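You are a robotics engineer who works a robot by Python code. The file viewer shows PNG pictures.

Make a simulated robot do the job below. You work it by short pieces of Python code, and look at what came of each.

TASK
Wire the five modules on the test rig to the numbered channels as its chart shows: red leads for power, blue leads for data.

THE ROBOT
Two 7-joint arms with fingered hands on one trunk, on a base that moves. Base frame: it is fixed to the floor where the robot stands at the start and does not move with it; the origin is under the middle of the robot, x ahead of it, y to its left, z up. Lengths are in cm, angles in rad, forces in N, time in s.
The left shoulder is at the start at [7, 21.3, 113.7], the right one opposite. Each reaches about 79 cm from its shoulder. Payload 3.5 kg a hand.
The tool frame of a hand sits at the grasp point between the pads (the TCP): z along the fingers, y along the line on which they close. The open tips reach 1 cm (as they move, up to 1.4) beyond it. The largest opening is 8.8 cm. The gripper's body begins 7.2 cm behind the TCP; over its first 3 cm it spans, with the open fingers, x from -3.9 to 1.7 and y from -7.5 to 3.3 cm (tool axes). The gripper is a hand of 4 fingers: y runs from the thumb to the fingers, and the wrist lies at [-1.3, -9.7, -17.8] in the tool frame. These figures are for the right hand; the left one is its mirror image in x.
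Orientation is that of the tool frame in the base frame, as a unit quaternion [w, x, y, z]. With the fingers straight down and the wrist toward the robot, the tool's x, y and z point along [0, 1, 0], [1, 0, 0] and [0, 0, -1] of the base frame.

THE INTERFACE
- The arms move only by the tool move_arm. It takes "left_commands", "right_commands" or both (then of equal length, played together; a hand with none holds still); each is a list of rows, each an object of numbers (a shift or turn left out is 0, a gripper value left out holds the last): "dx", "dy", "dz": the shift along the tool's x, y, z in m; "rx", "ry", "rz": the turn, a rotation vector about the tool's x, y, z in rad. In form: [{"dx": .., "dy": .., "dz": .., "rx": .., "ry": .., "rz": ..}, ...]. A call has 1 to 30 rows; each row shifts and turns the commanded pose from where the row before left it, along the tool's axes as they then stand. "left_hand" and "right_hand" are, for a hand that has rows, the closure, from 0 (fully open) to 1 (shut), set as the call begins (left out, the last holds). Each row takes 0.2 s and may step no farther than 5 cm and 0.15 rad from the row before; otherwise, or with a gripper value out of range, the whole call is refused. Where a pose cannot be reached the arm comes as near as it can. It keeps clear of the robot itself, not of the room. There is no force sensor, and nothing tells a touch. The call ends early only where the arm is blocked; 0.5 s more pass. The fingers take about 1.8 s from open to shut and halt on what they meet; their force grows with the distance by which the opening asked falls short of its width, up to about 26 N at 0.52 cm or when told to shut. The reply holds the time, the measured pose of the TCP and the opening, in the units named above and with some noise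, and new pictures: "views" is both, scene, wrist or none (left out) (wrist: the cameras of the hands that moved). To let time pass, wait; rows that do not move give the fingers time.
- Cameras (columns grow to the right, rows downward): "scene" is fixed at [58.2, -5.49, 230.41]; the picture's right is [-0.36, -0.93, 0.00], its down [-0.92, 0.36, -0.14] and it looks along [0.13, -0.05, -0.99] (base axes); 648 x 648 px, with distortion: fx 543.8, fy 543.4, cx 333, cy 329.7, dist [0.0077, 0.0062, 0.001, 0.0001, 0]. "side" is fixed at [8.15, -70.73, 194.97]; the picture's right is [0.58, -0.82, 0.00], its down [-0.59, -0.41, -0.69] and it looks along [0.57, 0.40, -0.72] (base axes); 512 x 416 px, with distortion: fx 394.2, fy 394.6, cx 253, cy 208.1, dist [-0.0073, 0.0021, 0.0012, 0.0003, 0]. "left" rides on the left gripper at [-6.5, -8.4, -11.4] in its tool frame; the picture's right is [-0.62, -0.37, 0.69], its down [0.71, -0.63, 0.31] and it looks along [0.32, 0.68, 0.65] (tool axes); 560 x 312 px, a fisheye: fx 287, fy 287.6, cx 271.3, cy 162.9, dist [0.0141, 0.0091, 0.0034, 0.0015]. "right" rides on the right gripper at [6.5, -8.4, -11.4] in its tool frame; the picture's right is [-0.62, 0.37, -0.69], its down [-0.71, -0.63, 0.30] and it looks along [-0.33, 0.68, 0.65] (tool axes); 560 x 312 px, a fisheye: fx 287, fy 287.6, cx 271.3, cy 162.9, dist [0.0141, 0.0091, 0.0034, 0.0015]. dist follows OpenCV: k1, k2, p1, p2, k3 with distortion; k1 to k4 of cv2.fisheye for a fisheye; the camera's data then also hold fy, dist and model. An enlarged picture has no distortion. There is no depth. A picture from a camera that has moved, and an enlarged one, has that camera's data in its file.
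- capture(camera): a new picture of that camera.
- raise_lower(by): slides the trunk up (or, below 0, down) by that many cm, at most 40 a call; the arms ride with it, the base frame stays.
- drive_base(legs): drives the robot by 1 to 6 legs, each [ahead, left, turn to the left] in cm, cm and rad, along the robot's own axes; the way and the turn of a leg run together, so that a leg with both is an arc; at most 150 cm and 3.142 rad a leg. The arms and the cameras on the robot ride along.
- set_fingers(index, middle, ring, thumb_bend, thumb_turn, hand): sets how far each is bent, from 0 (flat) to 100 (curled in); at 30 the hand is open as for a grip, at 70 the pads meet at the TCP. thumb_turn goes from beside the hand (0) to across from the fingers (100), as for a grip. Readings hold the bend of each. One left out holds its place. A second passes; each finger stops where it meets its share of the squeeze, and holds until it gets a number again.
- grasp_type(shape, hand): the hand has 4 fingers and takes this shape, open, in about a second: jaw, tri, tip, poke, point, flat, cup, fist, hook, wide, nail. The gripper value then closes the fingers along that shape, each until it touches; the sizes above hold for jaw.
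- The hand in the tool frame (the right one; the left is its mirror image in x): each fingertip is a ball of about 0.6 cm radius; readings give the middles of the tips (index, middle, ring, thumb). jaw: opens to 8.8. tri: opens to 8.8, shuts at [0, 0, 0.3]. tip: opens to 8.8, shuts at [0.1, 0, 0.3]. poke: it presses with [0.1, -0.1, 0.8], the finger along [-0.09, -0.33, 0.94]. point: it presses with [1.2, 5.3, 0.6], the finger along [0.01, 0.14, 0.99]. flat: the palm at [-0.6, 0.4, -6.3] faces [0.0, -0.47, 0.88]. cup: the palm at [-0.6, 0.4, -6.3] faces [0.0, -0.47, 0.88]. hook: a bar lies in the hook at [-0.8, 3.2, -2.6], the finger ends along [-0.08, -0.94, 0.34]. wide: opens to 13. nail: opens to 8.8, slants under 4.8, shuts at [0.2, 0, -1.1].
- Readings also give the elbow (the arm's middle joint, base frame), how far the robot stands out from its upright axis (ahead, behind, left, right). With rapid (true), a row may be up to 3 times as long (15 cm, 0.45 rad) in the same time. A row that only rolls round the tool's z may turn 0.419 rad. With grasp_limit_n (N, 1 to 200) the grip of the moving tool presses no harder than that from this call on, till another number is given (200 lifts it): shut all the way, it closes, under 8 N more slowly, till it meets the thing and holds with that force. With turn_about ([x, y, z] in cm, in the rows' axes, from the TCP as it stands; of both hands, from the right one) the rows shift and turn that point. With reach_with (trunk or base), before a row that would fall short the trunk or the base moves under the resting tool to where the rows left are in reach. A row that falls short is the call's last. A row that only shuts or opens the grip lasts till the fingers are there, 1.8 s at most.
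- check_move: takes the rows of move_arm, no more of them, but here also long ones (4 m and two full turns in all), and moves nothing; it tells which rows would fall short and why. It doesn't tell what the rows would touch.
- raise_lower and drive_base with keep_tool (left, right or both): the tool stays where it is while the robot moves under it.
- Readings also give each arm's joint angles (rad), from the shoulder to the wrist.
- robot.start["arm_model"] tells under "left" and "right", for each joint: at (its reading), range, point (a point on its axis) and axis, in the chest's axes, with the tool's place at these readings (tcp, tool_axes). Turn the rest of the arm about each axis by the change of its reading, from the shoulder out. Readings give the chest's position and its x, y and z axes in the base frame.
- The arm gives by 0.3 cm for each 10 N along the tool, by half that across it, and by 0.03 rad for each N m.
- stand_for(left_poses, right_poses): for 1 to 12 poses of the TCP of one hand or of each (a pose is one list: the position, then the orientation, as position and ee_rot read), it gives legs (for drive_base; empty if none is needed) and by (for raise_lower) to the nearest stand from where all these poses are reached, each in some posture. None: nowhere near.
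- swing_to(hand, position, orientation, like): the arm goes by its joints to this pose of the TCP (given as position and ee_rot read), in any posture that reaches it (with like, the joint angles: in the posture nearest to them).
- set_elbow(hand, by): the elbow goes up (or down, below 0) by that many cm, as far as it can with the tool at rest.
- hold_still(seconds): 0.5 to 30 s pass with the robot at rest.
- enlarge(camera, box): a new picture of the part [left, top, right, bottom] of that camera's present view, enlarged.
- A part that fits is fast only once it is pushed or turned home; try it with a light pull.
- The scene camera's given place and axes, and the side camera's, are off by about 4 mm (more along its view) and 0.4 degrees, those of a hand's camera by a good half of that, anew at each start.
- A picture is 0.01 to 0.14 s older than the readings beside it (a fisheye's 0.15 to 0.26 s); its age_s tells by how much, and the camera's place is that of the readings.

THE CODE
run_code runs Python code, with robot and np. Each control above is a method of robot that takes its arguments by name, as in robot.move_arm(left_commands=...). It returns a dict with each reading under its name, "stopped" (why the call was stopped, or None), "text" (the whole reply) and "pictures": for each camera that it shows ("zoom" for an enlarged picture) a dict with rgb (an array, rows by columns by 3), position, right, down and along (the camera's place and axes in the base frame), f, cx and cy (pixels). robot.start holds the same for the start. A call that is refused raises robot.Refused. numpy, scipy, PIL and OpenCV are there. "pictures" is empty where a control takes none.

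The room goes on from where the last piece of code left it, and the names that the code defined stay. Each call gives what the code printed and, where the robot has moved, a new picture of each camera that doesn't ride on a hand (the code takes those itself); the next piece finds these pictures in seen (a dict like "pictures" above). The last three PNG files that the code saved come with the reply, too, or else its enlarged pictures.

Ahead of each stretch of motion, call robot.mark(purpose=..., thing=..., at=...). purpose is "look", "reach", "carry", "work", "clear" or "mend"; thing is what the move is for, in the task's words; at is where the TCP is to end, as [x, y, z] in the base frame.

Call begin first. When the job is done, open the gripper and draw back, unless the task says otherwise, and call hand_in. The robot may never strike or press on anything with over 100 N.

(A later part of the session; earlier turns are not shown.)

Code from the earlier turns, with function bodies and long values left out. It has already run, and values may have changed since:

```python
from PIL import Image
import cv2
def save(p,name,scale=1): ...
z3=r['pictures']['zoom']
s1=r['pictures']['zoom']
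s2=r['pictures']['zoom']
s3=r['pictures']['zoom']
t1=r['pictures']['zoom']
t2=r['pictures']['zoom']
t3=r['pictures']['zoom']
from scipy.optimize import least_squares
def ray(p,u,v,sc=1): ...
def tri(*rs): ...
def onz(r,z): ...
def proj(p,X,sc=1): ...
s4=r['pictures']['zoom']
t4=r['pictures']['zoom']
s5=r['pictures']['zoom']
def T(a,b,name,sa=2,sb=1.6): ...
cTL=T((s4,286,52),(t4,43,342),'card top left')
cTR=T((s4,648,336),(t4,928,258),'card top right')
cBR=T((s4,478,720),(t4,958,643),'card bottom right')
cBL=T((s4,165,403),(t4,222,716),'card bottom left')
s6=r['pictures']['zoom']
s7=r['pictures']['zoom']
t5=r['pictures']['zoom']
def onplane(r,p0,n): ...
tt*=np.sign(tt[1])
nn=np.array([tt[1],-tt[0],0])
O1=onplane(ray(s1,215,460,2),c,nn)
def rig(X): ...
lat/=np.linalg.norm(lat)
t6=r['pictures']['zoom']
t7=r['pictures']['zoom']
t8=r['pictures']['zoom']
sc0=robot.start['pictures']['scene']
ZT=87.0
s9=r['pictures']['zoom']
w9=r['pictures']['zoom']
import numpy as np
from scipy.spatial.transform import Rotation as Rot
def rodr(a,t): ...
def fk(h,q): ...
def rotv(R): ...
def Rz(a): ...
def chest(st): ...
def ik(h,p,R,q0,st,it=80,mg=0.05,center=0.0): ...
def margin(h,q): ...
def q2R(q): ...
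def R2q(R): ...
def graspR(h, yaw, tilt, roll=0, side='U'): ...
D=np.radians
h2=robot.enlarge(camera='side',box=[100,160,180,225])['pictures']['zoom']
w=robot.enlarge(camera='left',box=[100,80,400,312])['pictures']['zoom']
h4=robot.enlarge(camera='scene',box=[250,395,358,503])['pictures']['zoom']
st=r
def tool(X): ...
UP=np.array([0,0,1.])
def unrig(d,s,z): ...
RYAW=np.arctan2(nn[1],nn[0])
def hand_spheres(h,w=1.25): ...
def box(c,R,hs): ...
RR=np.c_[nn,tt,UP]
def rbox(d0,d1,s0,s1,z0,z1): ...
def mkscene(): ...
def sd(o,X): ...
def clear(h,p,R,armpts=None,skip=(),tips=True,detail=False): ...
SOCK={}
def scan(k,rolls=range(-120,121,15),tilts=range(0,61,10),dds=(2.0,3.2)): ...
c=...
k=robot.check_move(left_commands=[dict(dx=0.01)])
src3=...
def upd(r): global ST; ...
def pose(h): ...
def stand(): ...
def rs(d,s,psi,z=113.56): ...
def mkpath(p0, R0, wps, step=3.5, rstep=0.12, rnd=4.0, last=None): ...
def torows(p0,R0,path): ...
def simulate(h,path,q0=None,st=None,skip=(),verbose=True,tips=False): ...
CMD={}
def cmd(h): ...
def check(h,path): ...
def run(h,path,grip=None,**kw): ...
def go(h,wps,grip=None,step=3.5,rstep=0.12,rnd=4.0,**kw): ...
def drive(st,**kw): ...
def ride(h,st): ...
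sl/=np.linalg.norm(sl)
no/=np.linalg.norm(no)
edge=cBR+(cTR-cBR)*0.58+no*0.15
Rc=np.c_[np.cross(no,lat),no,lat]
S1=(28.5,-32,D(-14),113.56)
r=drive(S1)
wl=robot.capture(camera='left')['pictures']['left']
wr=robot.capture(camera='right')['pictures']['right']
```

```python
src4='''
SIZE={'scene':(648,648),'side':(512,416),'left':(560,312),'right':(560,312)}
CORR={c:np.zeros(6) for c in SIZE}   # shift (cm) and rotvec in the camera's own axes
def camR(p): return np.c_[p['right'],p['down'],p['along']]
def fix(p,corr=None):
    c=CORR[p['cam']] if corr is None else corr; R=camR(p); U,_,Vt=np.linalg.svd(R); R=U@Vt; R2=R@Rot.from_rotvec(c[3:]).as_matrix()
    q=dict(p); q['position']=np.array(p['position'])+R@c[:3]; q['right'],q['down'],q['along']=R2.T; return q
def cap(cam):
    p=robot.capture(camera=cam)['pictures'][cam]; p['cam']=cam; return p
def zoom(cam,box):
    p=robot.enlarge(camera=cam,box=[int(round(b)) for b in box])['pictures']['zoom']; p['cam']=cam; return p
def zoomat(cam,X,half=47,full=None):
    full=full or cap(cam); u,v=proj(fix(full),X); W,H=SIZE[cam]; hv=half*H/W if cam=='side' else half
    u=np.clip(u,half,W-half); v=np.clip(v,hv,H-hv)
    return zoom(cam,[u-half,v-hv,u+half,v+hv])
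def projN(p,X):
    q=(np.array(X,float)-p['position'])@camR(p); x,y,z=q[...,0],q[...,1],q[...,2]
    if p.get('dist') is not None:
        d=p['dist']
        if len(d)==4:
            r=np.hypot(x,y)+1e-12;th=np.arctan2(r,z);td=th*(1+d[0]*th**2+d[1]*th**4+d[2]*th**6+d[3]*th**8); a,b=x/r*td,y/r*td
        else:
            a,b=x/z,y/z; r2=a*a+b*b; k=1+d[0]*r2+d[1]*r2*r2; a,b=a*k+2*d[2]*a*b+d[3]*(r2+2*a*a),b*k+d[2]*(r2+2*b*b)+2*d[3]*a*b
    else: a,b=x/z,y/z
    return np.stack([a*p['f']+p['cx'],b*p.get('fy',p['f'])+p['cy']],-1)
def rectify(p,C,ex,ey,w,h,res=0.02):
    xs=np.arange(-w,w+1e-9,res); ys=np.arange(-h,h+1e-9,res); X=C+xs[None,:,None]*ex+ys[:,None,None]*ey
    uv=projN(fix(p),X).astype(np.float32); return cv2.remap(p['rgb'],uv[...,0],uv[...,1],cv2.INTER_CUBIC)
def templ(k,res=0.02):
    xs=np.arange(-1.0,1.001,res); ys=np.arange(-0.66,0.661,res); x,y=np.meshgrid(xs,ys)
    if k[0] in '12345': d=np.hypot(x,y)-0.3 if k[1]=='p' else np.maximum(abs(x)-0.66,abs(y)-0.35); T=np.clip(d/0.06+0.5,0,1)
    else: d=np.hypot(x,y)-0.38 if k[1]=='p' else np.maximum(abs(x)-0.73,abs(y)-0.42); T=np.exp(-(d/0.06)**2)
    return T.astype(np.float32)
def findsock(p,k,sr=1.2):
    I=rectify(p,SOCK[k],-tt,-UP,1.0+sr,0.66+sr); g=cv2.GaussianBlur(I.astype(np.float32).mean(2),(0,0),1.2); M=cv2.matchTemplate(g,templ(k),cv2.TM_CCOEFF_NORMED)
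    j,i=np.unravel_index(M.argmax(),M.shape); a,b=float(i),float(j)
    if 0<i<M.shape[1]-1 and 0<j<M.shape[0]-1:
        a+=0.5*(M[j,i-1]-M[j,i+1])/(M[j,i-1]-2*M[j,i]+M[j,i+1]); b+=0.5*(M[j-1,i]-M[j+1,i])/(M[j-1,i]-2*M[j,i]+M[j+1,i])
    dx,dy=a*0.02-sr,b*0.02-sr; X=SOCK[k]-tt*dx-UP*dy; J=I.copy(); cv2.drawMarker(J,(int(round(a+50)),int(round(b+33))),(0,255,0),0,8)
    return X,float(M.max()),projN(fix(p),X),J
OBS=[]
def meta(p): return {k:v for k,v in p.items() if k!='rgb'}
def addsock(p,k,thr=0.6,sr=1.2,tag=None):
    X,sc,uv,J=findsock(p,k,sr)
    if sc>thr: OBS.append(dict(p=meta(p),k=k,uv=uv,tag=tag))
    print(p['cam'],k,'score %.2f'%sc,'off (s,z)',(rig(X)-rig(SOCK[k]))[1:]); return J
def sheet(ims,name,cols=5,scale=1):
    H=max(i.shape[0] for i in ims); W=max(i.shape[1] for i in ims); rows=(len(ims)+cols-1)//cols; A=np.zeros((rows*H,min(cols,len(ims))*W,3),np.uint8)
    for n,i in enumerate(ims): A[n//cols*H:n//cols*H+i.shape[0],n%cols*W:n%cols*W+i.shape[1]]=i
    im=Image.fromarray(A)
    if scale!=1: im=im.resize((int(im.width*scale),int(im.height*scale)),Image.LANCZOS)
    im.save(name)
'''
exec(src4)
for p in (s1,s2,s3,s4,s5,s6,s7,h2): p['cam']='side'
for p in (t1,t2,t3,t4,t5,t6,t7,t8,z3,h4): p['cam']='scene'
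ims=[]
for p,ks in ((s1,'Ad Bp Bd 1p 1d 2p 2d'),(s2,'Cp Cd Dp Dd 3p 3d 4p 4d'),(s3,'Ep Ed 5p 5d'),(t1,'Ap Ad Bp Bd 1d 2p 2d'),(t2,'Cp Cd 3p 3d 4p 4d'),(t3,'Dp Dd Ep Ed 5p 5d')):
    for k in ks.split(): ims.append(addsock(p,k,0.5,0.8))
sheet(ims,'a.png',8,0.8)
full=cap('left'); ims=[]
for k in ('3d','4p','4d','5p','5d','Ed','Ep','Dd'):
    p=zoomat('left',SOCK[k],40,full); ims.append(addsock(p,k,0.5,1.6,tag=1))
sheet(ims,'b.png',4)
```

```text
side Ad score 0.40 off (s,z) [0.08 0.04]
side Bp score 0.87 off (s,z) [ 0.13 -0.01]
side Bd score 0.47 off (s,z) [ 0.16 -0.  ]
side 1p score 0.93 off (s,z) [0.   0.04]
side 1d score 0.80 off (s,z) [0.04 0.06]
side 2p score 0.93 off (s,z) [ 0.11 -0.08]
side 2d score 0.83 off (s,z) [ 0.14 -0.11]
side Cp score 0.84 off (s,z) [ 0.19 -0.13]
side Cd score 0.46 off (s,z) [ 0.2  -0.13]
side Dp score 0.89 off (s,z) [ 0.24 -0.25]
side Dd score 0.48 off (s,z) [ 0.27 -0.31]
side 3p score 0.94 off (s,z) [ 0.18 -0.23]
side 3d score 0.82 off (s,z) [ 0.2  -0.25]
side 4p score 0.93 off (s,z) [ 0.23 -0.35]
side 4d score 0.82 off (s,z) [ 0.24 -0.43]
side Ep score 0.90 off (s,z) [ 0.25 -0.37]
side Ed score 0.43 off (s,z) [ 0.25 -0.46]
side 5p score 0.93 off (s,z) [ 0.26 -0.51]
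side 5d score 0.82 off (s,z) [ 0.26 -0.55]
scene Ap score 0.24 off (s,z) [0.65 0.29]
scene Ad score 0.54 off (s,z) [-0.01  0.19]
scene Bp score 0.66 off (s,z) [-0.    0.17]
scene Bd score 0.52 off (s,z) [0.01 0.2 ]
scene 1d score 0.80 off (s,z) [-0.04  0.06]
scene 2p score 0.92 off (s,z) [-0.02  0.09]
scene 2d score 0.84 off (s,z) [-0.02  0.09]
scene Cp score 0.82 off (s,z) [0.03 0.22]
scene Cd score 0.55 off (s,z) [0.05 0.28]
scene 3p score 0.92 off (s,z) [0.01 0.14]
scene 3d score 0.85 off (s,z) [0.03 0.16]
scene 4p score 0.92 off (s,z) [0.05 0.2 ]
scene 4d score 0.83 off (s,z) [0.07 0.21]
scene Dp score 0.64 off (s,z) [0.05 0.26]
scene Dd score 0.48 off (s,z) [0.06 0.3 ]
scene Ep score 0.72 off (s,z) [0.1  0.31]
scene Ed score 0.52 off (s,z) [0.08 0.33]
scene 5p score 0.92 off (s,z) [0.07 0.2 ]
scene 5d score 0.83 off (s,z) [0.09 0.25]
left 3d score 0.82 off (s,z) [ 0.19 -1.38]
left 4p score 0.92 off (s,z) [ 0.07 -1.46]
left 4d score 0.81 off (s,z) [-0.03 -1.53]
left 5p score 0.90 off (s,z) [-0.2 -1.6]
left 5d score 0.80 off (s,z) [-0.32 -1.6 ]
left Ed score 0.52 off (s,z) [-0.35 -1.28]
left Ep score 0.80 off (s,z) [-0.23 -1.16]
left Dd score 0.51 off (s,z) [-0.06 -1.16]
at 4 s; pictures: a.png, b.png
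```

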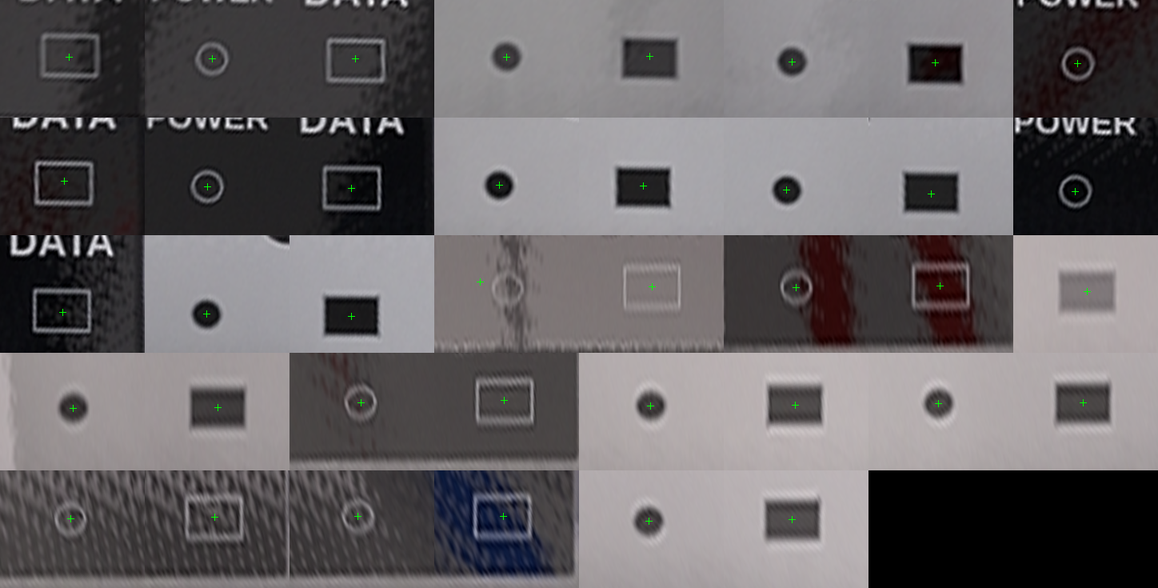

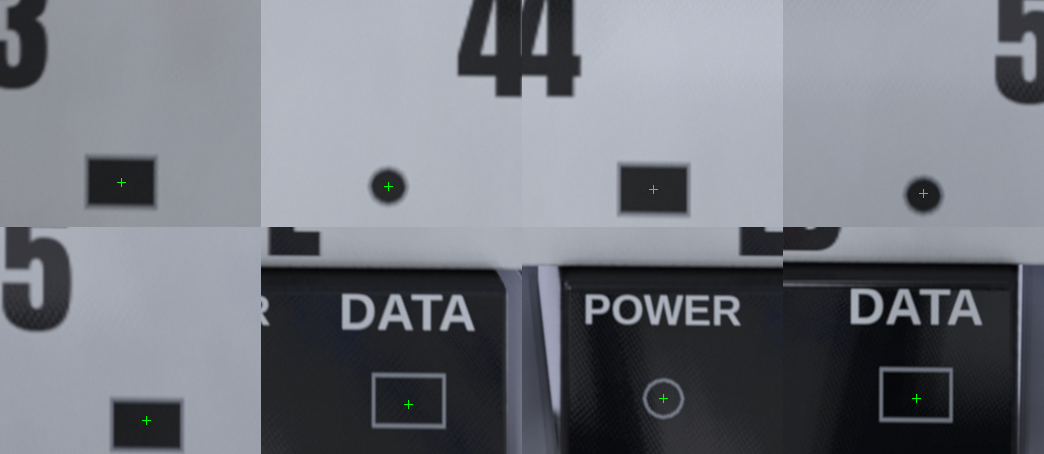

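```python
src5='''
def templ(k,res=0.02):
    xs=np.arange(-1.0,1.001,res); ys=np.arange(-0.66,0.661,res); x,y=np.meshgrid(xs,ys)
    d=np.hypot(x,y)-0.35 if k[1]=='p' else np.maximum(abs(x)-0.69,abs(y)-0.49)
    T=np.clip(d/0.06+0.5,0,1) if k[0] in '12345' else np.exp(-(d/0.06)**2)
    return T.astype(np.float32)
LM={}
def rigmodel(x):
    o=np.array([x[0],x[1],x[2]]); n=np.array([np.cos(x[3]),np.sin(x[3]),0]); t=np.array([-n[1],n[0],0]); S={}
    for i in range(5):
        for row,dz in (('12345',0),('ABCDE',x[4])):
            S[row[i]+'p']=o-t*x[5]*i+UP*dz; S[row[i]+'d']=o-t*(x[5]*i+x[6])+UP*dz
    return S,o,n,t
RIGX=np.array([98.93,-8.97,91.7,RYAW,11.35,11,4.2])
def ba(verbose=True,sp=0.04,sr=0.0012):
    global RIGX,O1,nn,tt,RYAW,RR
    cams=list(CORR); lm=list(LM); tags=sorted({o['tag'] for o in OBS if o['tag'] is not None},key=str)
    x0=np.r_[RIGX,np.concatenate([CORR[c] for c in cams]),np.zeros(6*len(tags)),np.concatenate([LM[k] for k in lm]) if lm else []]
    def un(x):
        C={c:x[7+6*i:13+6*i] for i,c in enumerate(cams)}; Tg={t:x[31+6*i:37+6*i] for i,t in enumerate(tags)}; b=31+6*len(tags)
        S=rigmodel(x)[0]; S.update({k:x[b+3*i:b+3*i+3] for i,k in enumerate(lm)}); return C,Tg,S
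    PRE=[]
    for o in OBS:
        p=o['p']; R=camR(p); U,_,Vt=np.linalg.svd(R); R=U@Vt; d=R.T@ray(p,*o['uv'])[1]; e1=np.cross(d,[0,1,0]); e1/=np.linalg.norm(e1); PRE.append((R,np.array([e1,np.cross(d,e1)])))
    def res(x,full=False):
        C,Tg,S=un(x); out=[]; cache={}
        for o,(R,E) in zip(OBS,PRE):
            key=(o['p']['cam'],o['tag'])
            if key not in cache:
                c=C[key[0]]+(Tg[key[1]] if key[1] is not None else 0); cache[key]=(c[:3],Rot.from_rotvec(c[3:]).as_matrix())
            t,Rc=cache[key]; X=o['X'] if 'X' in o else S[o['k']]; q=Rc.T@(R.T@(X-o['p']['position'])-t)
            out.append(E@q/(1 if full else o.get('sig',0.02 if key[0] in('left','right') else 0.035)))
        if full: return np.array(out)
        for c in cams:
            f=1 if c in('scene','side') else 0.6; out.append(C[c]/(f*np.array([.3,.3,.5,.005,.005,.005])))
        for t in tags: out.append(Tg[t]/np.array([sp,sp,sp,sr,sr,sr]))
        out.append(np.array([(x[5]-11)/0.02,(x[6]-4.2)/0.02]))
        return np.concatenate(out)
    s=least_squares(res,x0,loss='soft_l1',f_scale=2.5,x_scale='jac'); C,Tg,S=un(s.x)
    for c in cams: CORR[c]=C[c].copy()
    RIGX=s.x[:7].copy(); S2,O1,nn,tt=rigmodel(RIGX); SOCK.update(S2); RYAW=RIGX[3]; RR=np.c_[nn,tt,UP]
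    for k in lm: LM[k]=S[k].copy()
    cov=np.linalg.pinv(s.jac.T@s.jac); sg=np.sqrt(np.diag(cov)); e=np.linalg.norm(res(s.x,True),axis=1)
    if verbose:
        print('rig',np.r_[RIGX[:3],np.degrees(RIGX[3]),RIGX[4:]],'+-',np.r_[sg[:3],np.degrees(sg[3]),sg[4]])
        for i,c in enumerate(cams): print(c,CORR[c][:3],np.degrees(CORR[c][3:]),'+-',sg[7+6*i:10+6*i],np.degrees(sg[10+6*i:13+6*i]))
        print('rms %.3f'%np.sqrt((e**2).mean()),'worst',[(OBS[i]['p']['cam'],OBS[i]['k'],OBS[i]['tag'],round(e[i],2)) for i in np.argsort(-e)[:4]])
    return Tg
def addlm(k,p,u,v,sc=1,tag=None,sig=0.08,X0=None):
    OBS.append(dict(p=meta(p),k=k,uv=(np.array([u,v])+0.5)/sc-0.5,tag=tag,sig=sig))
    if k not in LM and k not in SOCK: LM[k]=np.array(X0,float) if X0 is not None else onz(ray(p,u,v,sc),90)
'''
exec(src5); OBS.clear()
import io,contextlib
with contextlib.redirect_stdout(io.StringIO()):
    for p,ks in ((s1,'Ad Bp Bd 1p 1d 2p 2d'),(s2,'Cp Cd Dp Dd 3p 3d 4p 4d'),(s3,'Ep Ed 5p 5d'),(t1,'Ad Bp Bd 1d 2p 2d'),(t2,'Cp Cd 3p 3d 4p 4d'),(t3,'Dp Dd Ep Ed 5p 5d')):
        for k in ks.split(): addsock(p,k,0.6,0.8)
print(len(OBS))
for k in ('3d','4p','4d','5p','5d','Ed','Ep','Dd'):
    p=zoomat('left',SOCK[k]-UP*1.3,40,full); addsock(p,k,0.6,2.0,tag=1)
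w9['cam']='right'; w['cam']='left'
for k in ('1d','2p'): addsock(w9,k,0.6,1.5,tag=0)
# card corners: start views of the left camera and the fixed ones
for k,X,a,b in (('cTL',cTL,(286,52),(43,342)),('cTR',cTR,(648,336),(928,258)),('cBR',cBR,(478,720),(958,643)),('cBL',cBL,(165,403),(222,716))):
    addlm(k,s4,*a,2,sig=0.15,X0=X); addlm(k,t4,*b,1.6,sig=0.15)
addlm('cBR',w,975,114,1.8,tag='l0',sig=0.15); addlm('cTL',w,131,203,1.8,tag='l0',sig=0.2)
addlm('cBR',w9,749,134,1.8,tag=0,sig=0.15)
addlm('b3a',w,820,397,1.8,tag='l0',X0=[70,2.6,88]); addlm('b3a',t8,781,270,1.4); addlm('b3a',s4,250,668,2,sig=0.15)
addlm('b2b',w9,706,296,1.8,tag=0,X0=[62,-20,88],sig=0.15); addlm('b2b',t5,472,935,1.6); addlm('b2b',s7,80,582,2)
addlm('r3b',w9,949,594,1.8,tag=0,X0=[61,-42,88]); addlm('r3b',z3,502,457,1); addlm('r3b',s5,453,688,2)
addlm('r4b',w,477,846,1.8,tag='l0',X0=[64,36,88]); addlm('r4b',t8,128,654,1.4)
ba(); print(LM)
```

```text
37
left 3d score 0.97 off (s,z) [ 0.19 -1.39]
left 4p score 0.98 off (s,z) [ 0.07 -1.46]
left 4d score 0.98 off (s,z) [-0.02 -1.54]
left 5p score 0.98 off (s,z) [-0.2  -1.67]
left 5d score 0.98 off (s,z) [-0.33 -1.72]
left Ed score 0.94 off (s,z) [-0.35 -1.2 ]
left Ep score 0.78 off (s,z) [-0.22 -1.15]
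left Dd score 0.93 off (s,z) [-0.05 -1.1 ]
right 1d score 0.97 off (s,z) [ 0.76 -0.67]
right 2p score 0.97 off (s,z) [ 0.72 -0.69]
rig [98.73 -8.8  90.92 -4.54 11.53 11.01  4.2 ] +- [0.19 0.16 0.19 0.1  0.03]
scene [-0.14  0.26  0.22] [-0.11 -0.05  0.48] +- [0.2  0.21 0.22] [0.08 0.07 0.1 ]
side [ 0.06  0.07 -0.17] [-0.22 -0.12 -0.01] +- [0.21 0.22 0.21] [0.09 0.09 0.09]
left [-0.13  0.11  0.06] [ 0.    0.   -0.13] +- [0.14 0.14 0.19] [0.12 0.11 0.1 ]
right [0.15 0.17 0.22] [-0.2   0.04 -0.02] +- [0.15 0.15 0.21] [0.15 0.14 0.12]
rms 0.042 worst [('left', 'cTL', 'l0', np.float64(0.21)), ('scene', 'cBR', None, np.float64(0.11)), ('side', 'cTL', None, np.float64(0.1)), ('side', 'b3a', None, np.float64(0.09))]
{'cTL': array([101.62,  24.15, 112.3 ]), 'cTR': array([ 89.98, -16.18, 112.55]), 'cBR': array([ 75.73, -12.11,  86.17]), 'cBL': array([87.11, 28.11, 86.21]), 'b3a': array([69.8 ,  3.18, 86.96]), 'b2b': array([ 62.24, -19.68,  86.67]), 'r3b': array([ 60.67, -41.97,  86.82]), 'r4b': array([64.47, 37.13, 86.59])}
at 4 s; pictures: 061_zoom.png, 062_zoom.png, 063_zoom.png
```

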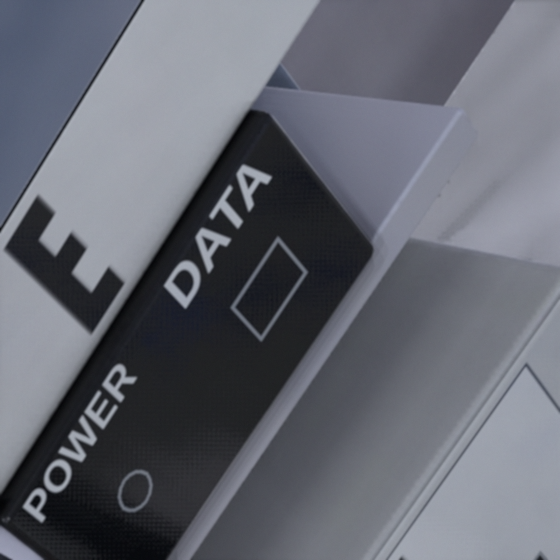

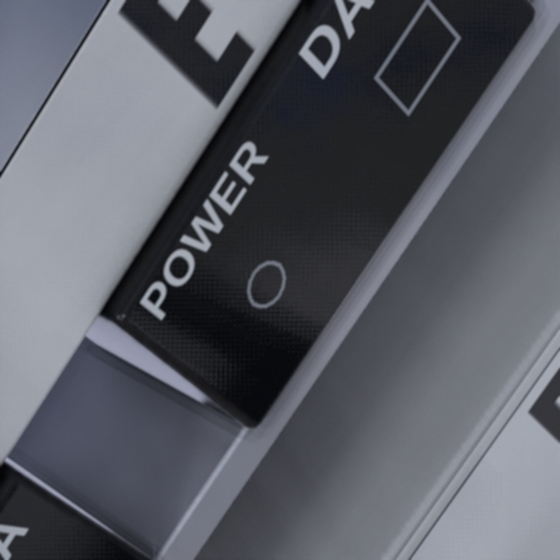

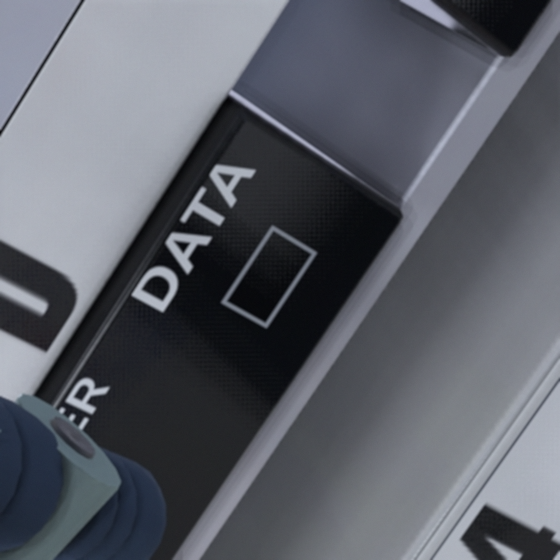

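```python
ZT=85.92
cTL,cTR,cBR,cBL=[LM[k] for k in ('cTL','cTR','cBR','cBL')]
lat=(cTL-cTR+cBL-cBR); lat[2]=0; lat/=np.linalg.norm(lat)
foot=onz(ray(fix(s6),553,425,2),ZT+0.3); f2=onz(ray(fix(s6),410,503,2),ZT+0.3); upp=onplane(ray(fix(s6),503,293,2),foot,lat); pc=onz(ray(fix(s6),755,566,2),ZT+0.3)
print(rig(foot),rig(f2),rig(upp),rig(pc),[rig(x) for x in (cTR,cBR)])
for nm,a,b in [('pr BL top',(s5,753,229),(z3,368,88)),('pr BR top',(s5,947,343),(z3,521,44)),('label FR',(s5,765,505),(z3,556,234)),('label FL',(s5,630,420),(z3,457,263)),('label BR',(s5,887,354),(z3,508,87))]:
    X,e=tri(ray(fix(a[0]),*a[1:],2),ray(fix(b[0]),*b[1:],1)); print(nm,rig(X),e)
def mkscene(shift=np.zeros(3)):
    OB={}
    OB['table']=rbox(42.5,-17.7,-83,140,82,ZT)
    OB['rig']=rbox(0,-8.7,-52.8,4.8,ZT,107.6)
    OB['board']=rbox(-8.6,-10.6,-55,7,ZT,136)
    sl=(cTL+cTR-cBL-cBR)/2; L=np.linalg.norm(sl); sl/=L; la=lat-sl*(lat@sl); la/=np.linalg.norm(la); no=np.cross(la,sl)
    cc=(cTL+cTR+cBL+cBR)/4+shift
    OB['card']=box(cc+no*0.2,np.c_[no,la,sl],[0.25,21.0,L/2+0.1])
    f0=foot+shift; e=upp-foot; e-=lat*(e@lat); e/=np.linalg.norm(e); nb=np.cross(lat,e)
    OB['support']=('p',[(f0,nb),(f0,-lat),(f0+lat*25.1,lat),(cc,-no)])
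    OB['printer']=rbox(7.2,18.8,-33.6,-45.5,ZT,93.1)
    OB['label']=rbox(10,21.9,-35.6,-43.4,92.7,93.5)
    OB['wall']=rbox(150,-30,-83,-100,0,250)
    OB['window']=rbox(-22,-40,-100,200,0,250)
    OB['tray']=box([84.5,44.5,87.5],Rz(RYAW),[9.5,6,1.8]); OB['K4']=box([67,48,88],Rz(RYAW),[3.5,5,2.5])
    return OB
OB=mkscene()
sl=(cTL+cTR-cBL-cBR); sl/=np.linalg.norm(sl); no=np.cross(lat,sl); no/=np.linalg.norm(no)
edge=cBR+(cTR-cBR)*0.58+no*0.2; Rc=np.c_[np.cross(no,lat),no,lat]
p0,R0=pose('left'); path=mkpath(p0,R0,[(edge-lat*7,Rc),(edge+lat*1.5,Rc)])
simulate('left',path,skip=('card',)); print(check('left',path))
robot.mark(purpose='reach',thing='card stand in front of the test rig',at=list(map(float,path[-1][0])))
r=run('left',path,grip=0.55); print(r['text'])
full=cap('left'); save(full,'a.png',1.8)
```

```text
[ 3.54 -0.79 86.22] [ 8.75  0.41 86.22] [ 5.36 -0.42 92.9 ] [ 4.21 -9.07 86.22] [array([  8.15,  -8.05, 112.55]), array([22.67, -5.12, 86.17])]
pr BL top [  7.33 -33.95  93.07] [0.046, 0.046]
pr BR top [  7.56 -45.46  93.42] [0.08, 0.08]
label FR [ 21.43 -43.47  93.29] [0.13, 0.13]
label FL [ 21.47 -35.91  93.38] [0.009, 0.009]
label BR [ 10.31 -43.52  93.64] [0.018, 0.018]
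left 18 rows; worst clr (7.69, 'support', 17) min margin 0.05 max err 0.00 q [ 2.26 -0.24  0.29  1.9   1.27  0.14 -0.84] elbow [ 60.25 -26.19 129.66]
every row is in reach
left 
left t=9.1 at [ 84.48 -13.07 101.24] err [-0.09  0.01 -0.13] rot err deg [-0.26 -0.13  0.2 ] open 3.86
time: 9.1
left_position: [84.48, -13.07, 101.24]
left_ee_rot: [-0.555, 0.655, 0.27, 0.436]
left_opening: 3.86
left_shape: tip
left_bend: [52.0, 93.0, 95.0, 53.0, 100.0]
left_fingertips: [[0.03, 2.66, 0.38], [0.66, -0.32, -3.91], [2.1, -0.61, -4.56], [0.01, -2.66, 0.17]]
left_joint angles: [2.262, -0.215, 0.314, 1.922, 1.302, 0.159, -0.82]
left_elbow: [60.71, -25.6, 129.56]
right_position: [63.77, -74.53, 100.58]
right_ee_rot: [-0.002, 0.789, 0.615, 0.0]
right_opening: 8.75
right_shape: jaw
right_bend: [30.0, 30.0, 30.0, 30.0, 97.0]
right_fingertips: [[0.55, 4.92, 0.17], [-0.88, 5.06, 0.27], [-2.32, 5.12, 0.01], [0.01, -4.97, 0.12]]
right_joint angles: [2.777, 0.021, -0.571, 2.197, -0.466, -0.009, -0.339]
right_elbow: [40.75, -59.32, 140.46]
left joints allow a turn about the tool's z of: [1.396, -0.349]
trunk travel left (down, up): [-70.0, 14.0]
robot x, y, heading: [27.1, -31.9, -0.242]
stands out: [55.0, 26.5, 33.3, 38.9]
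chest position: [27.69, -31.93, 113.62]
chest axes: [[0.9698, -0.2439, -0.003], [0.2439, 0.9698, 0.0007], [0.0027, -0.0014, 1.0]]
at 9 s; pictures: scene, side, a.png
```

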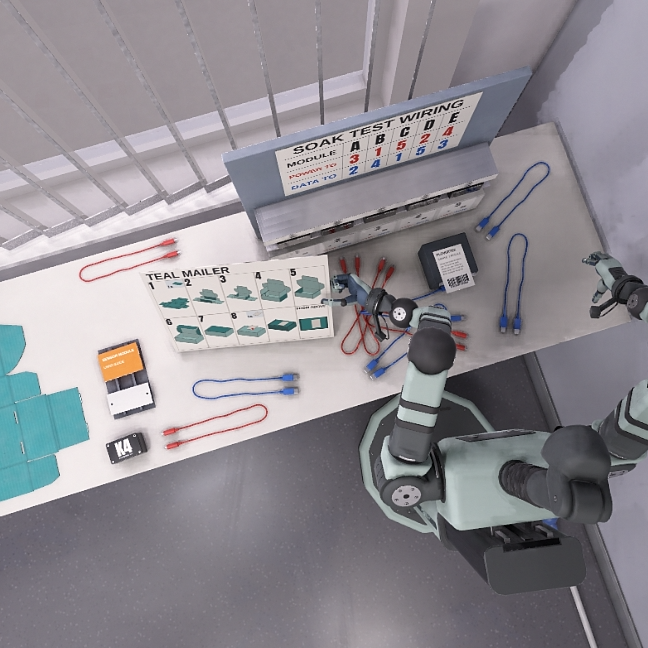

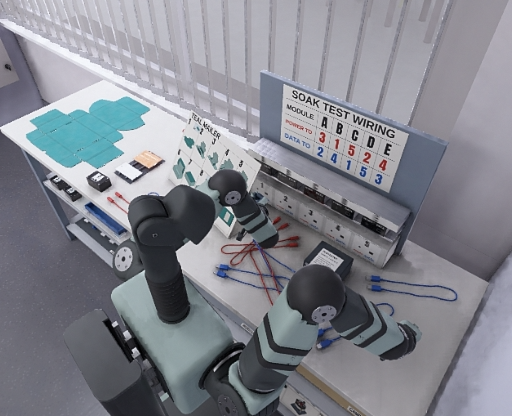

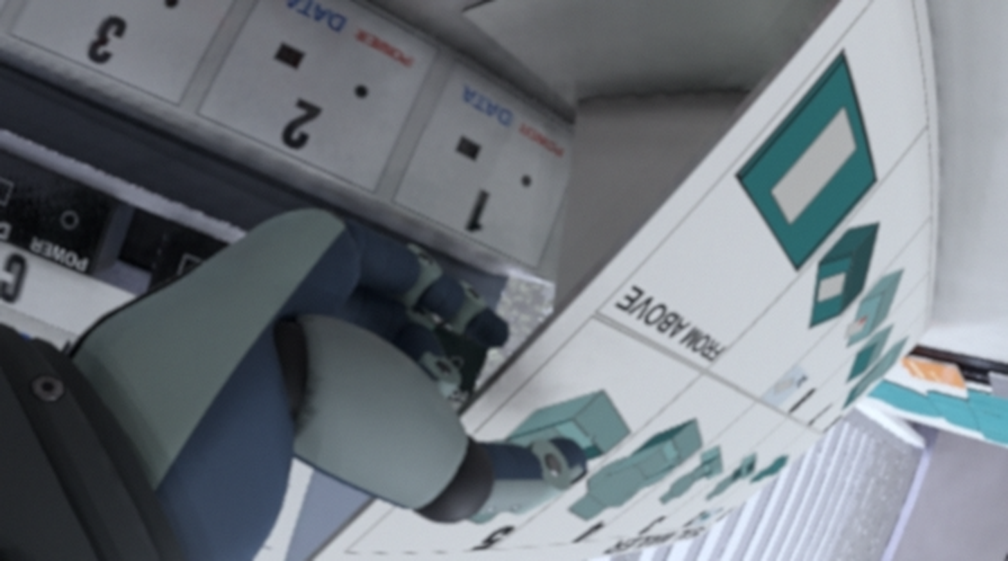

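```python
for k in ('1p','1d','2p','2d','Cp'):
    p=zoomat('left',SOCK[k],40,full); addsock(p,k,0.6,1.2,tag=2)
ba()
before=zoom('scene',[130,240,250,360])
robot.mark(purpose='work',thing='card stand in front of the test rig',at=list(map(float,CMD['left'][0]+lat*1.0)))
r=upd(robot.move_arm(left_commands=[{}],left_hand=1.0,grasp_limit_n=12)); print(r['left_opening'],r['left_fingertips'],r['left_position'],r['time'])
mid=zoom('scene',[130,240,250,360])
p0,R0=cmd('left'); r=run('left',[(p0+lat*d,R0) for d in (0.2,0.45,0.7)]); print(r['left_fingertips'])
after=zoom('scene',[130,240,250,360])
for a in (mid,after): print(cv2.phaseCorrelate(before['rgb'][150:600,150:600].mean(2),a['rgb'][150:600,150:600].mean(2)))
sheet([before['rgb'],after['rgb']],'a.png',2); save(cap('left'),'b.png',1.8)
```

```text
left 1p score 0.97 off (s,z) [0.11 0.28]
left 1d score 0.97 off (s,z) [0.08 0.3 ]
left 2p score 0.98 off (s,z) [0.04 0.32]
left 2d score 0.97 off (s,z) [0.02 0.33]
left Cp score 0.95 off (s,z) [0.02 0.4 ]
rig [98.56 -8.91 91.14 -4.47 11.52 11.    4.2 ] +- [0.18 0.05 0.08 0.08 0.02]
scene [-0.02  0.3   0.16] [-0.12 -0.03  0.43] +- [0.18 0.2  0.17] [0.07 0.07 0.08]
side [ 0.14  0.01 -0.31] [-0.24 -0.15 -0.05] +- [0.2  0.2  0.18] [0.08 0.08 0.07]
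left [-0.2  -0.08 -0.07] [-0.12  0.05 -0.09] +- [0.08 0.09 0.16] [0.1  0.09 0.08]
right [0.26 0.23 0.09] [-0.18  0.09 -0.03] +- [0.14 0.14 0.19] [0.14 0.14 0.12]
rms 0.038 worst [('left', 'cTL', 'l0', np.float64(0.16)), ('scene', 'cBR', None, np.float64(0.1)), ('right', 'cBR', 0, np.float64(0.08)), ('side', 'cTR', None, np.float64(0.08))]
0.28 [[-0.01, 0.26, 0.36], [0.71, -0.38, -4.28], [2.06, -0.57, -4.86], [0.04, -0.84, 0.19]] [84.61, -12.87, 101.37] 11.2
left t=12.3 at [ 84.71 -12.15 101.3 ] err [-0.05  0.25 -0.07] rot err deg [-0.28 -0.02  0.09] open 0.19
[[-0.01, 0.26, 0.36], [0.67, -0.32, -4.86], [2.13, -0.34, -5.51], [0.07, -0.64, 0.18]]
((0.09853910327473159, -0.17218842982657634), 0.9860077916275003)
((-14.499103839728946, 1.3780667195835008), 0.841694735266055)
at 12 s; pictures: scene, side, a.png, b.png
```

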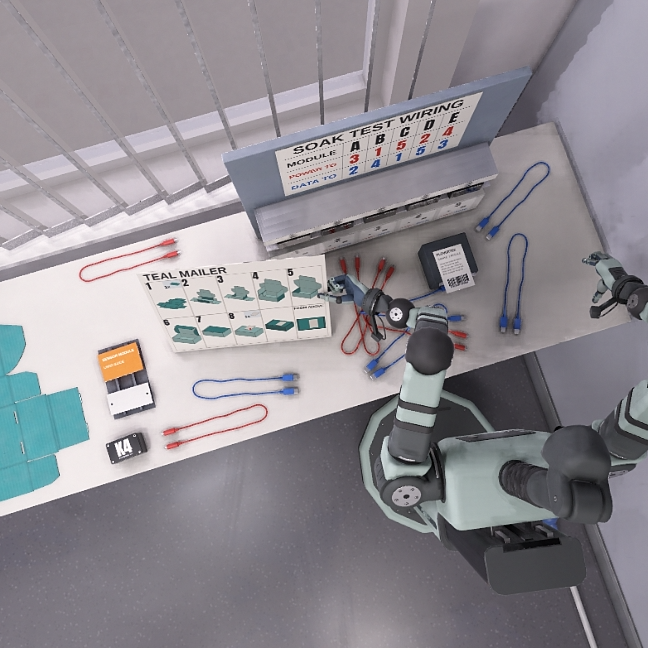

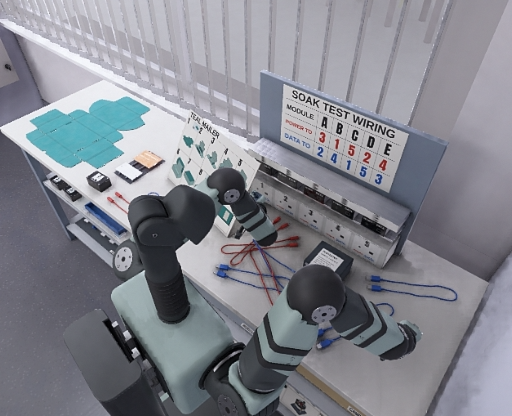

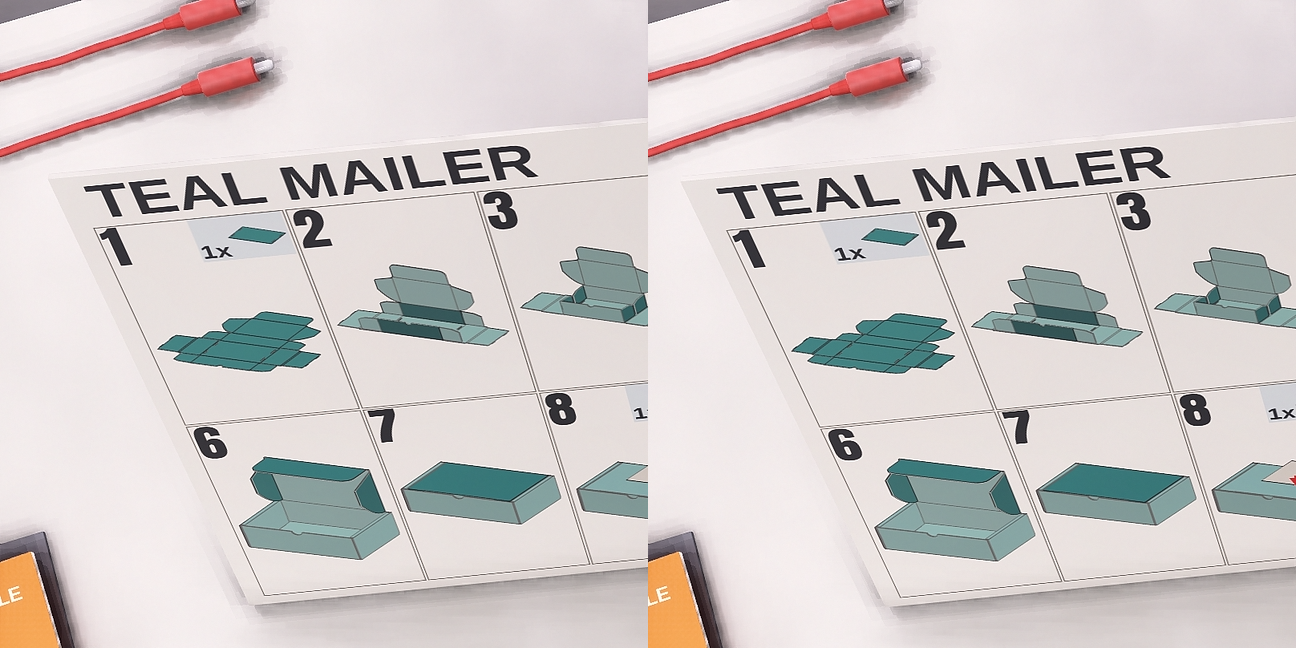

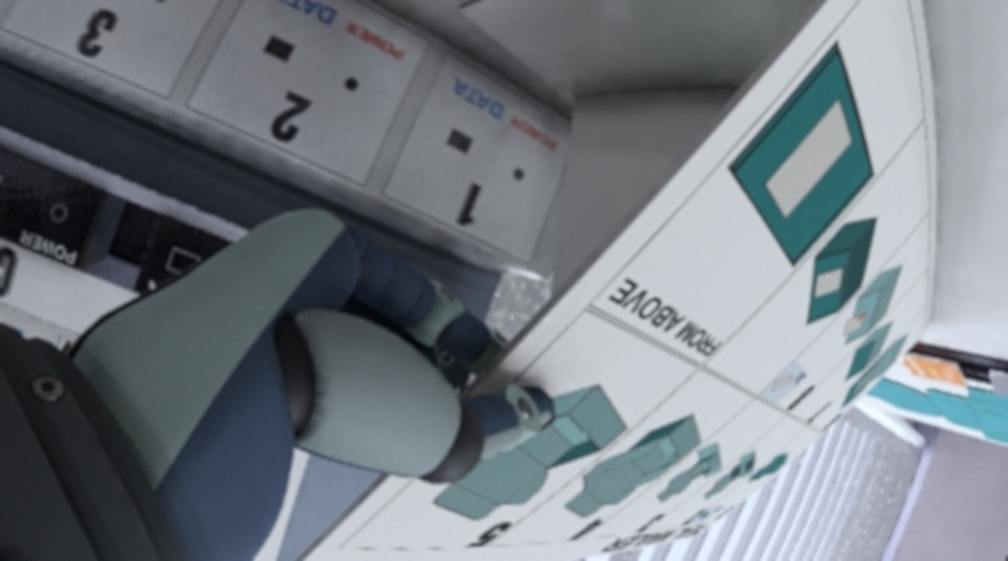

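```python
ZT=RIGX[2]-5.0
cTL,cTR,cBR,cBL=[LM[k].copy() for k in ('cTL','cTR','cBR','cBL')]
foot=onz(ray(fix(s6),553,425,2),ZT+0.3); upp=onplane(ray(fix(s6),503,293,2),foot,lat)
print('tray',[onz(ray(fix(t4),*a,1.6),ZT+0.5) for a in ((38,653),(122,975))],'guide',onz(ray(fix(t4),33,670,1.6),ZT+2.5),cBL)
fw=np.cross(UP,lat); print(fw)
for a,b in ((6,0),(8,0),(9.5,0),(4,4),(6,3),(8,3),(6,6),(4,7),(2,7),(8,6)):
    OB=mkscene(lat*a+fw*b); out=[]
    for k in ('1p','1d','Ap','Ad'):
        R=graspR('left',RYAW,D(40),0); c=min(clear('left',SOCK[k]-nn*dd,R,skip=('rig','table')) for dd in (1.9,3.5,5)); out.append('%s %.1f%s'%(k,c[0],c[1][:2]))
        if k[1]=='p':
            R=graspR('left',RYAW,D(40),D(25)); c=min(clear('left',SOCK[k]-nn*dd,R,skip=('rig','table')) for dd in (1.9,3.5,5)); out.append('(%.1f)'%c[0])
    print(a,b,out)
r5b=onz(ray(fix(t6),710,413,1.4),ZT+0.63); r5a=onz(ray(fix(t6),688,326,1.4),ZT+0.63); y5=onz(ray(fix(t6),770,398,1.4),ZT+.63)-onz(ray(fix(t6),675,422,1.4),ZT+.63); y5=np.arctan2(y5[1],y5[0]); print(r5b,r5a,np.degrees(y5))
qs=[np.array(ST['left_joint angles']),np.array([2.0,0.3,0.5,0.8,0,0,1.0]),np.array([1.5,0.8,0.0,0.6,0,0,-1.5])]
for a,b in ((0,0),(8,3),(4,7)):
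    OB=mkscene(lat*a+fw*b); best=[]
    for s_ in (35,45,55,65,75):
      for psi in (-45,-70):
        for zc in (105,115,126):
          for tilt,roll in ((38,0),(38,-15),(38,15),(45,0)):
            R=graspR('left',y5,D(tilt),D(roll)); st_=rs(68,s_,psi,zc)
            q,e,er,pts=ik('left',r5b,R,qs[1],st_,it=40,center=0.3)
            if e<0.2 and er<0.02: c=clear('left',r5b,R,pts,tips=False,skip=('table',)); best.append((round(c[0],1),c[1],s_,psi,zc,tilt,roll,round(q[3],2)))
    print(a,b,sorted(best,reverse=True)[:5])
```

```text
tray [array([94.03, 36.43, 86.64]), array([75.21, 37.84, 86.64])] guide [92.72 36.41 88.64] [86.92 27.94 86.44]
[-0.96  0.27  0.  ]
6 0 ['1p 0.7ca', '(2.8)', '1d 3.8ca', 'Ap -1.5ca', '(-1.4)', 'Ad -0.4ca']
8 0 ['1p 2.2ca', '(3.1)', '1d 4.7ca', 'Ap -1.5ca', '(-1.1)', 'Ad 1.3ca']
9.5 0 ['1p 2.9ca', '(3.6)', '1d 5.6ca', 'Ap -1.1ca', '(-0.1)', 'Ad 2.7ca']
4 4 ['1p 1.1su', '(1.9)', '1d 4.6ca', 'Ap -1.2ca', '(0.2)', 'Ad 0.9ca']
6 3 ['1p 1.9ca', '(3.6)', '1d 5.7ca', 'Ap -1.4ca', '(-0.3)', 'Ad 1.0ca']
8 3 ['1p 3.5ca', '(5.5)', '1d 7.0ca', 'Ap -0.5ca', '(0.2)', 'Ad 2.6ca']
6 6 ['1p 3.5su', '(4.3)', '1d 7.2ca', 'Ap 0.7ca', '(2.3)', 'Ad 3.4ca']
4 7 ['1p 2.2su', '(3.1)', '1d 6.2su', 'Ap -0.9ca', '(2.5)', 'Ad 3.0ca']
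2 7 ['1p 0.4su', '(1.7)', '1d 4.4su', 'Ap -1.5ca', '(0.9)', 'Ad 1.2ca']
8 6 ['1p 5.2ca', '(6.2)', '1d 8.8ca', 'Ap 1.9ca', '(2.6)', 'Ad 4.3ca']
[112.56  20.41  86.77] [116.19  20.06  86.77] -96.78000685542489
0 0 [(5.9, 'card', 75, -70, 105, 45, 0, np.float64(0.42)), (5.9, 'card', 65, -70, 115, 45, 0, np.float64(0.85)), (5.9, 'card', 65, -70, 105, 45, 0, np.float64(1.05)), (5.9, 'card', 55, -45, 115, 45, 0, np.float64(0.5)), (5.9, 'card', 55, -45, 105, 45, 0, np.float64(0.81))]
8 3 [(3.3, 'card', 65, -70, 115, 45, 0, np.float64(0.85)), (3.3, 'card', 55, -70, 115, 45, 0, np.float64(1.13)), (3.3, 'card', 55, -70, 105, 45, 0, np.float64(1.3)), (3.2, 'card', 75, -70, 105, 45, 0, np.float64(0.42)), (3.2, 'card', 65, -70, 105, 45, 0, np.float64(1.05))]
4 7 [(6.5, 'window', 75, -70, 105, 45, 0, np.float64(0.42)), (6.5, 'window', 65, -70, 115, 45, 0, np.float64(0.85)), (6.5, 'window', 65, -70, 105, 45, 0, np.float64(1.05)), (6.5, 'window', 55, -45, 115, 45, 0, np.float64(0.5)), (6.5, 'window', 55, -45, 105, 45, 0, np.float64(0.81))]
at 12 s; pictures: none, as the robot has not moved
```

```python
CARD_GRIP0=(edge+lat*1.5,Rc.copy())
p0,R0=cmd('left'); tgt=CARD_GRIP0[0]+lat*5.0+fw*7.0+UP*0.1
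path=mkpath(p0,R0,[(tgt,Rz(D(-4))@R0)],step=1.0)
simulate('left',path,skip=('card','support')); print(check('left',path))
robot.mark(purpose='carry',thing='card stand in front of the test rig',at=list(map(float,tgt)))
r=run('left',path,grip=1.0,grasp_limit_n=25); print(r['left_fingertips'])
tc=zoom('scene',[100,200,360,460]); save(tc,'a.png',1.6); save(cap('left'),'b.png',1.8)
```

```text
left 10 rows; worst clr (10.66, 'rig', 0) min margin 0.17 max err 0.00 q [ 2.35 -0.2   0.2   2.31  1.24  0.38 -0.58] elbow [ 59.49 -24.45 131.83]
every row is in reach
left 
left t=14.8 at [ 79.22  -6.14 101.38] err [ 0.01  0.21 -0.09] rot err deg [-0.4   0.01  0.22] open 0.03
[[-0.21, 0.3, 0.3], [0.63, -0.17, -4.88], [2.09, -0.32, -5.43], [-0.01, -0.61, 0.21]]
at 15 s; pictures: scene, side, a.png, b.png
```

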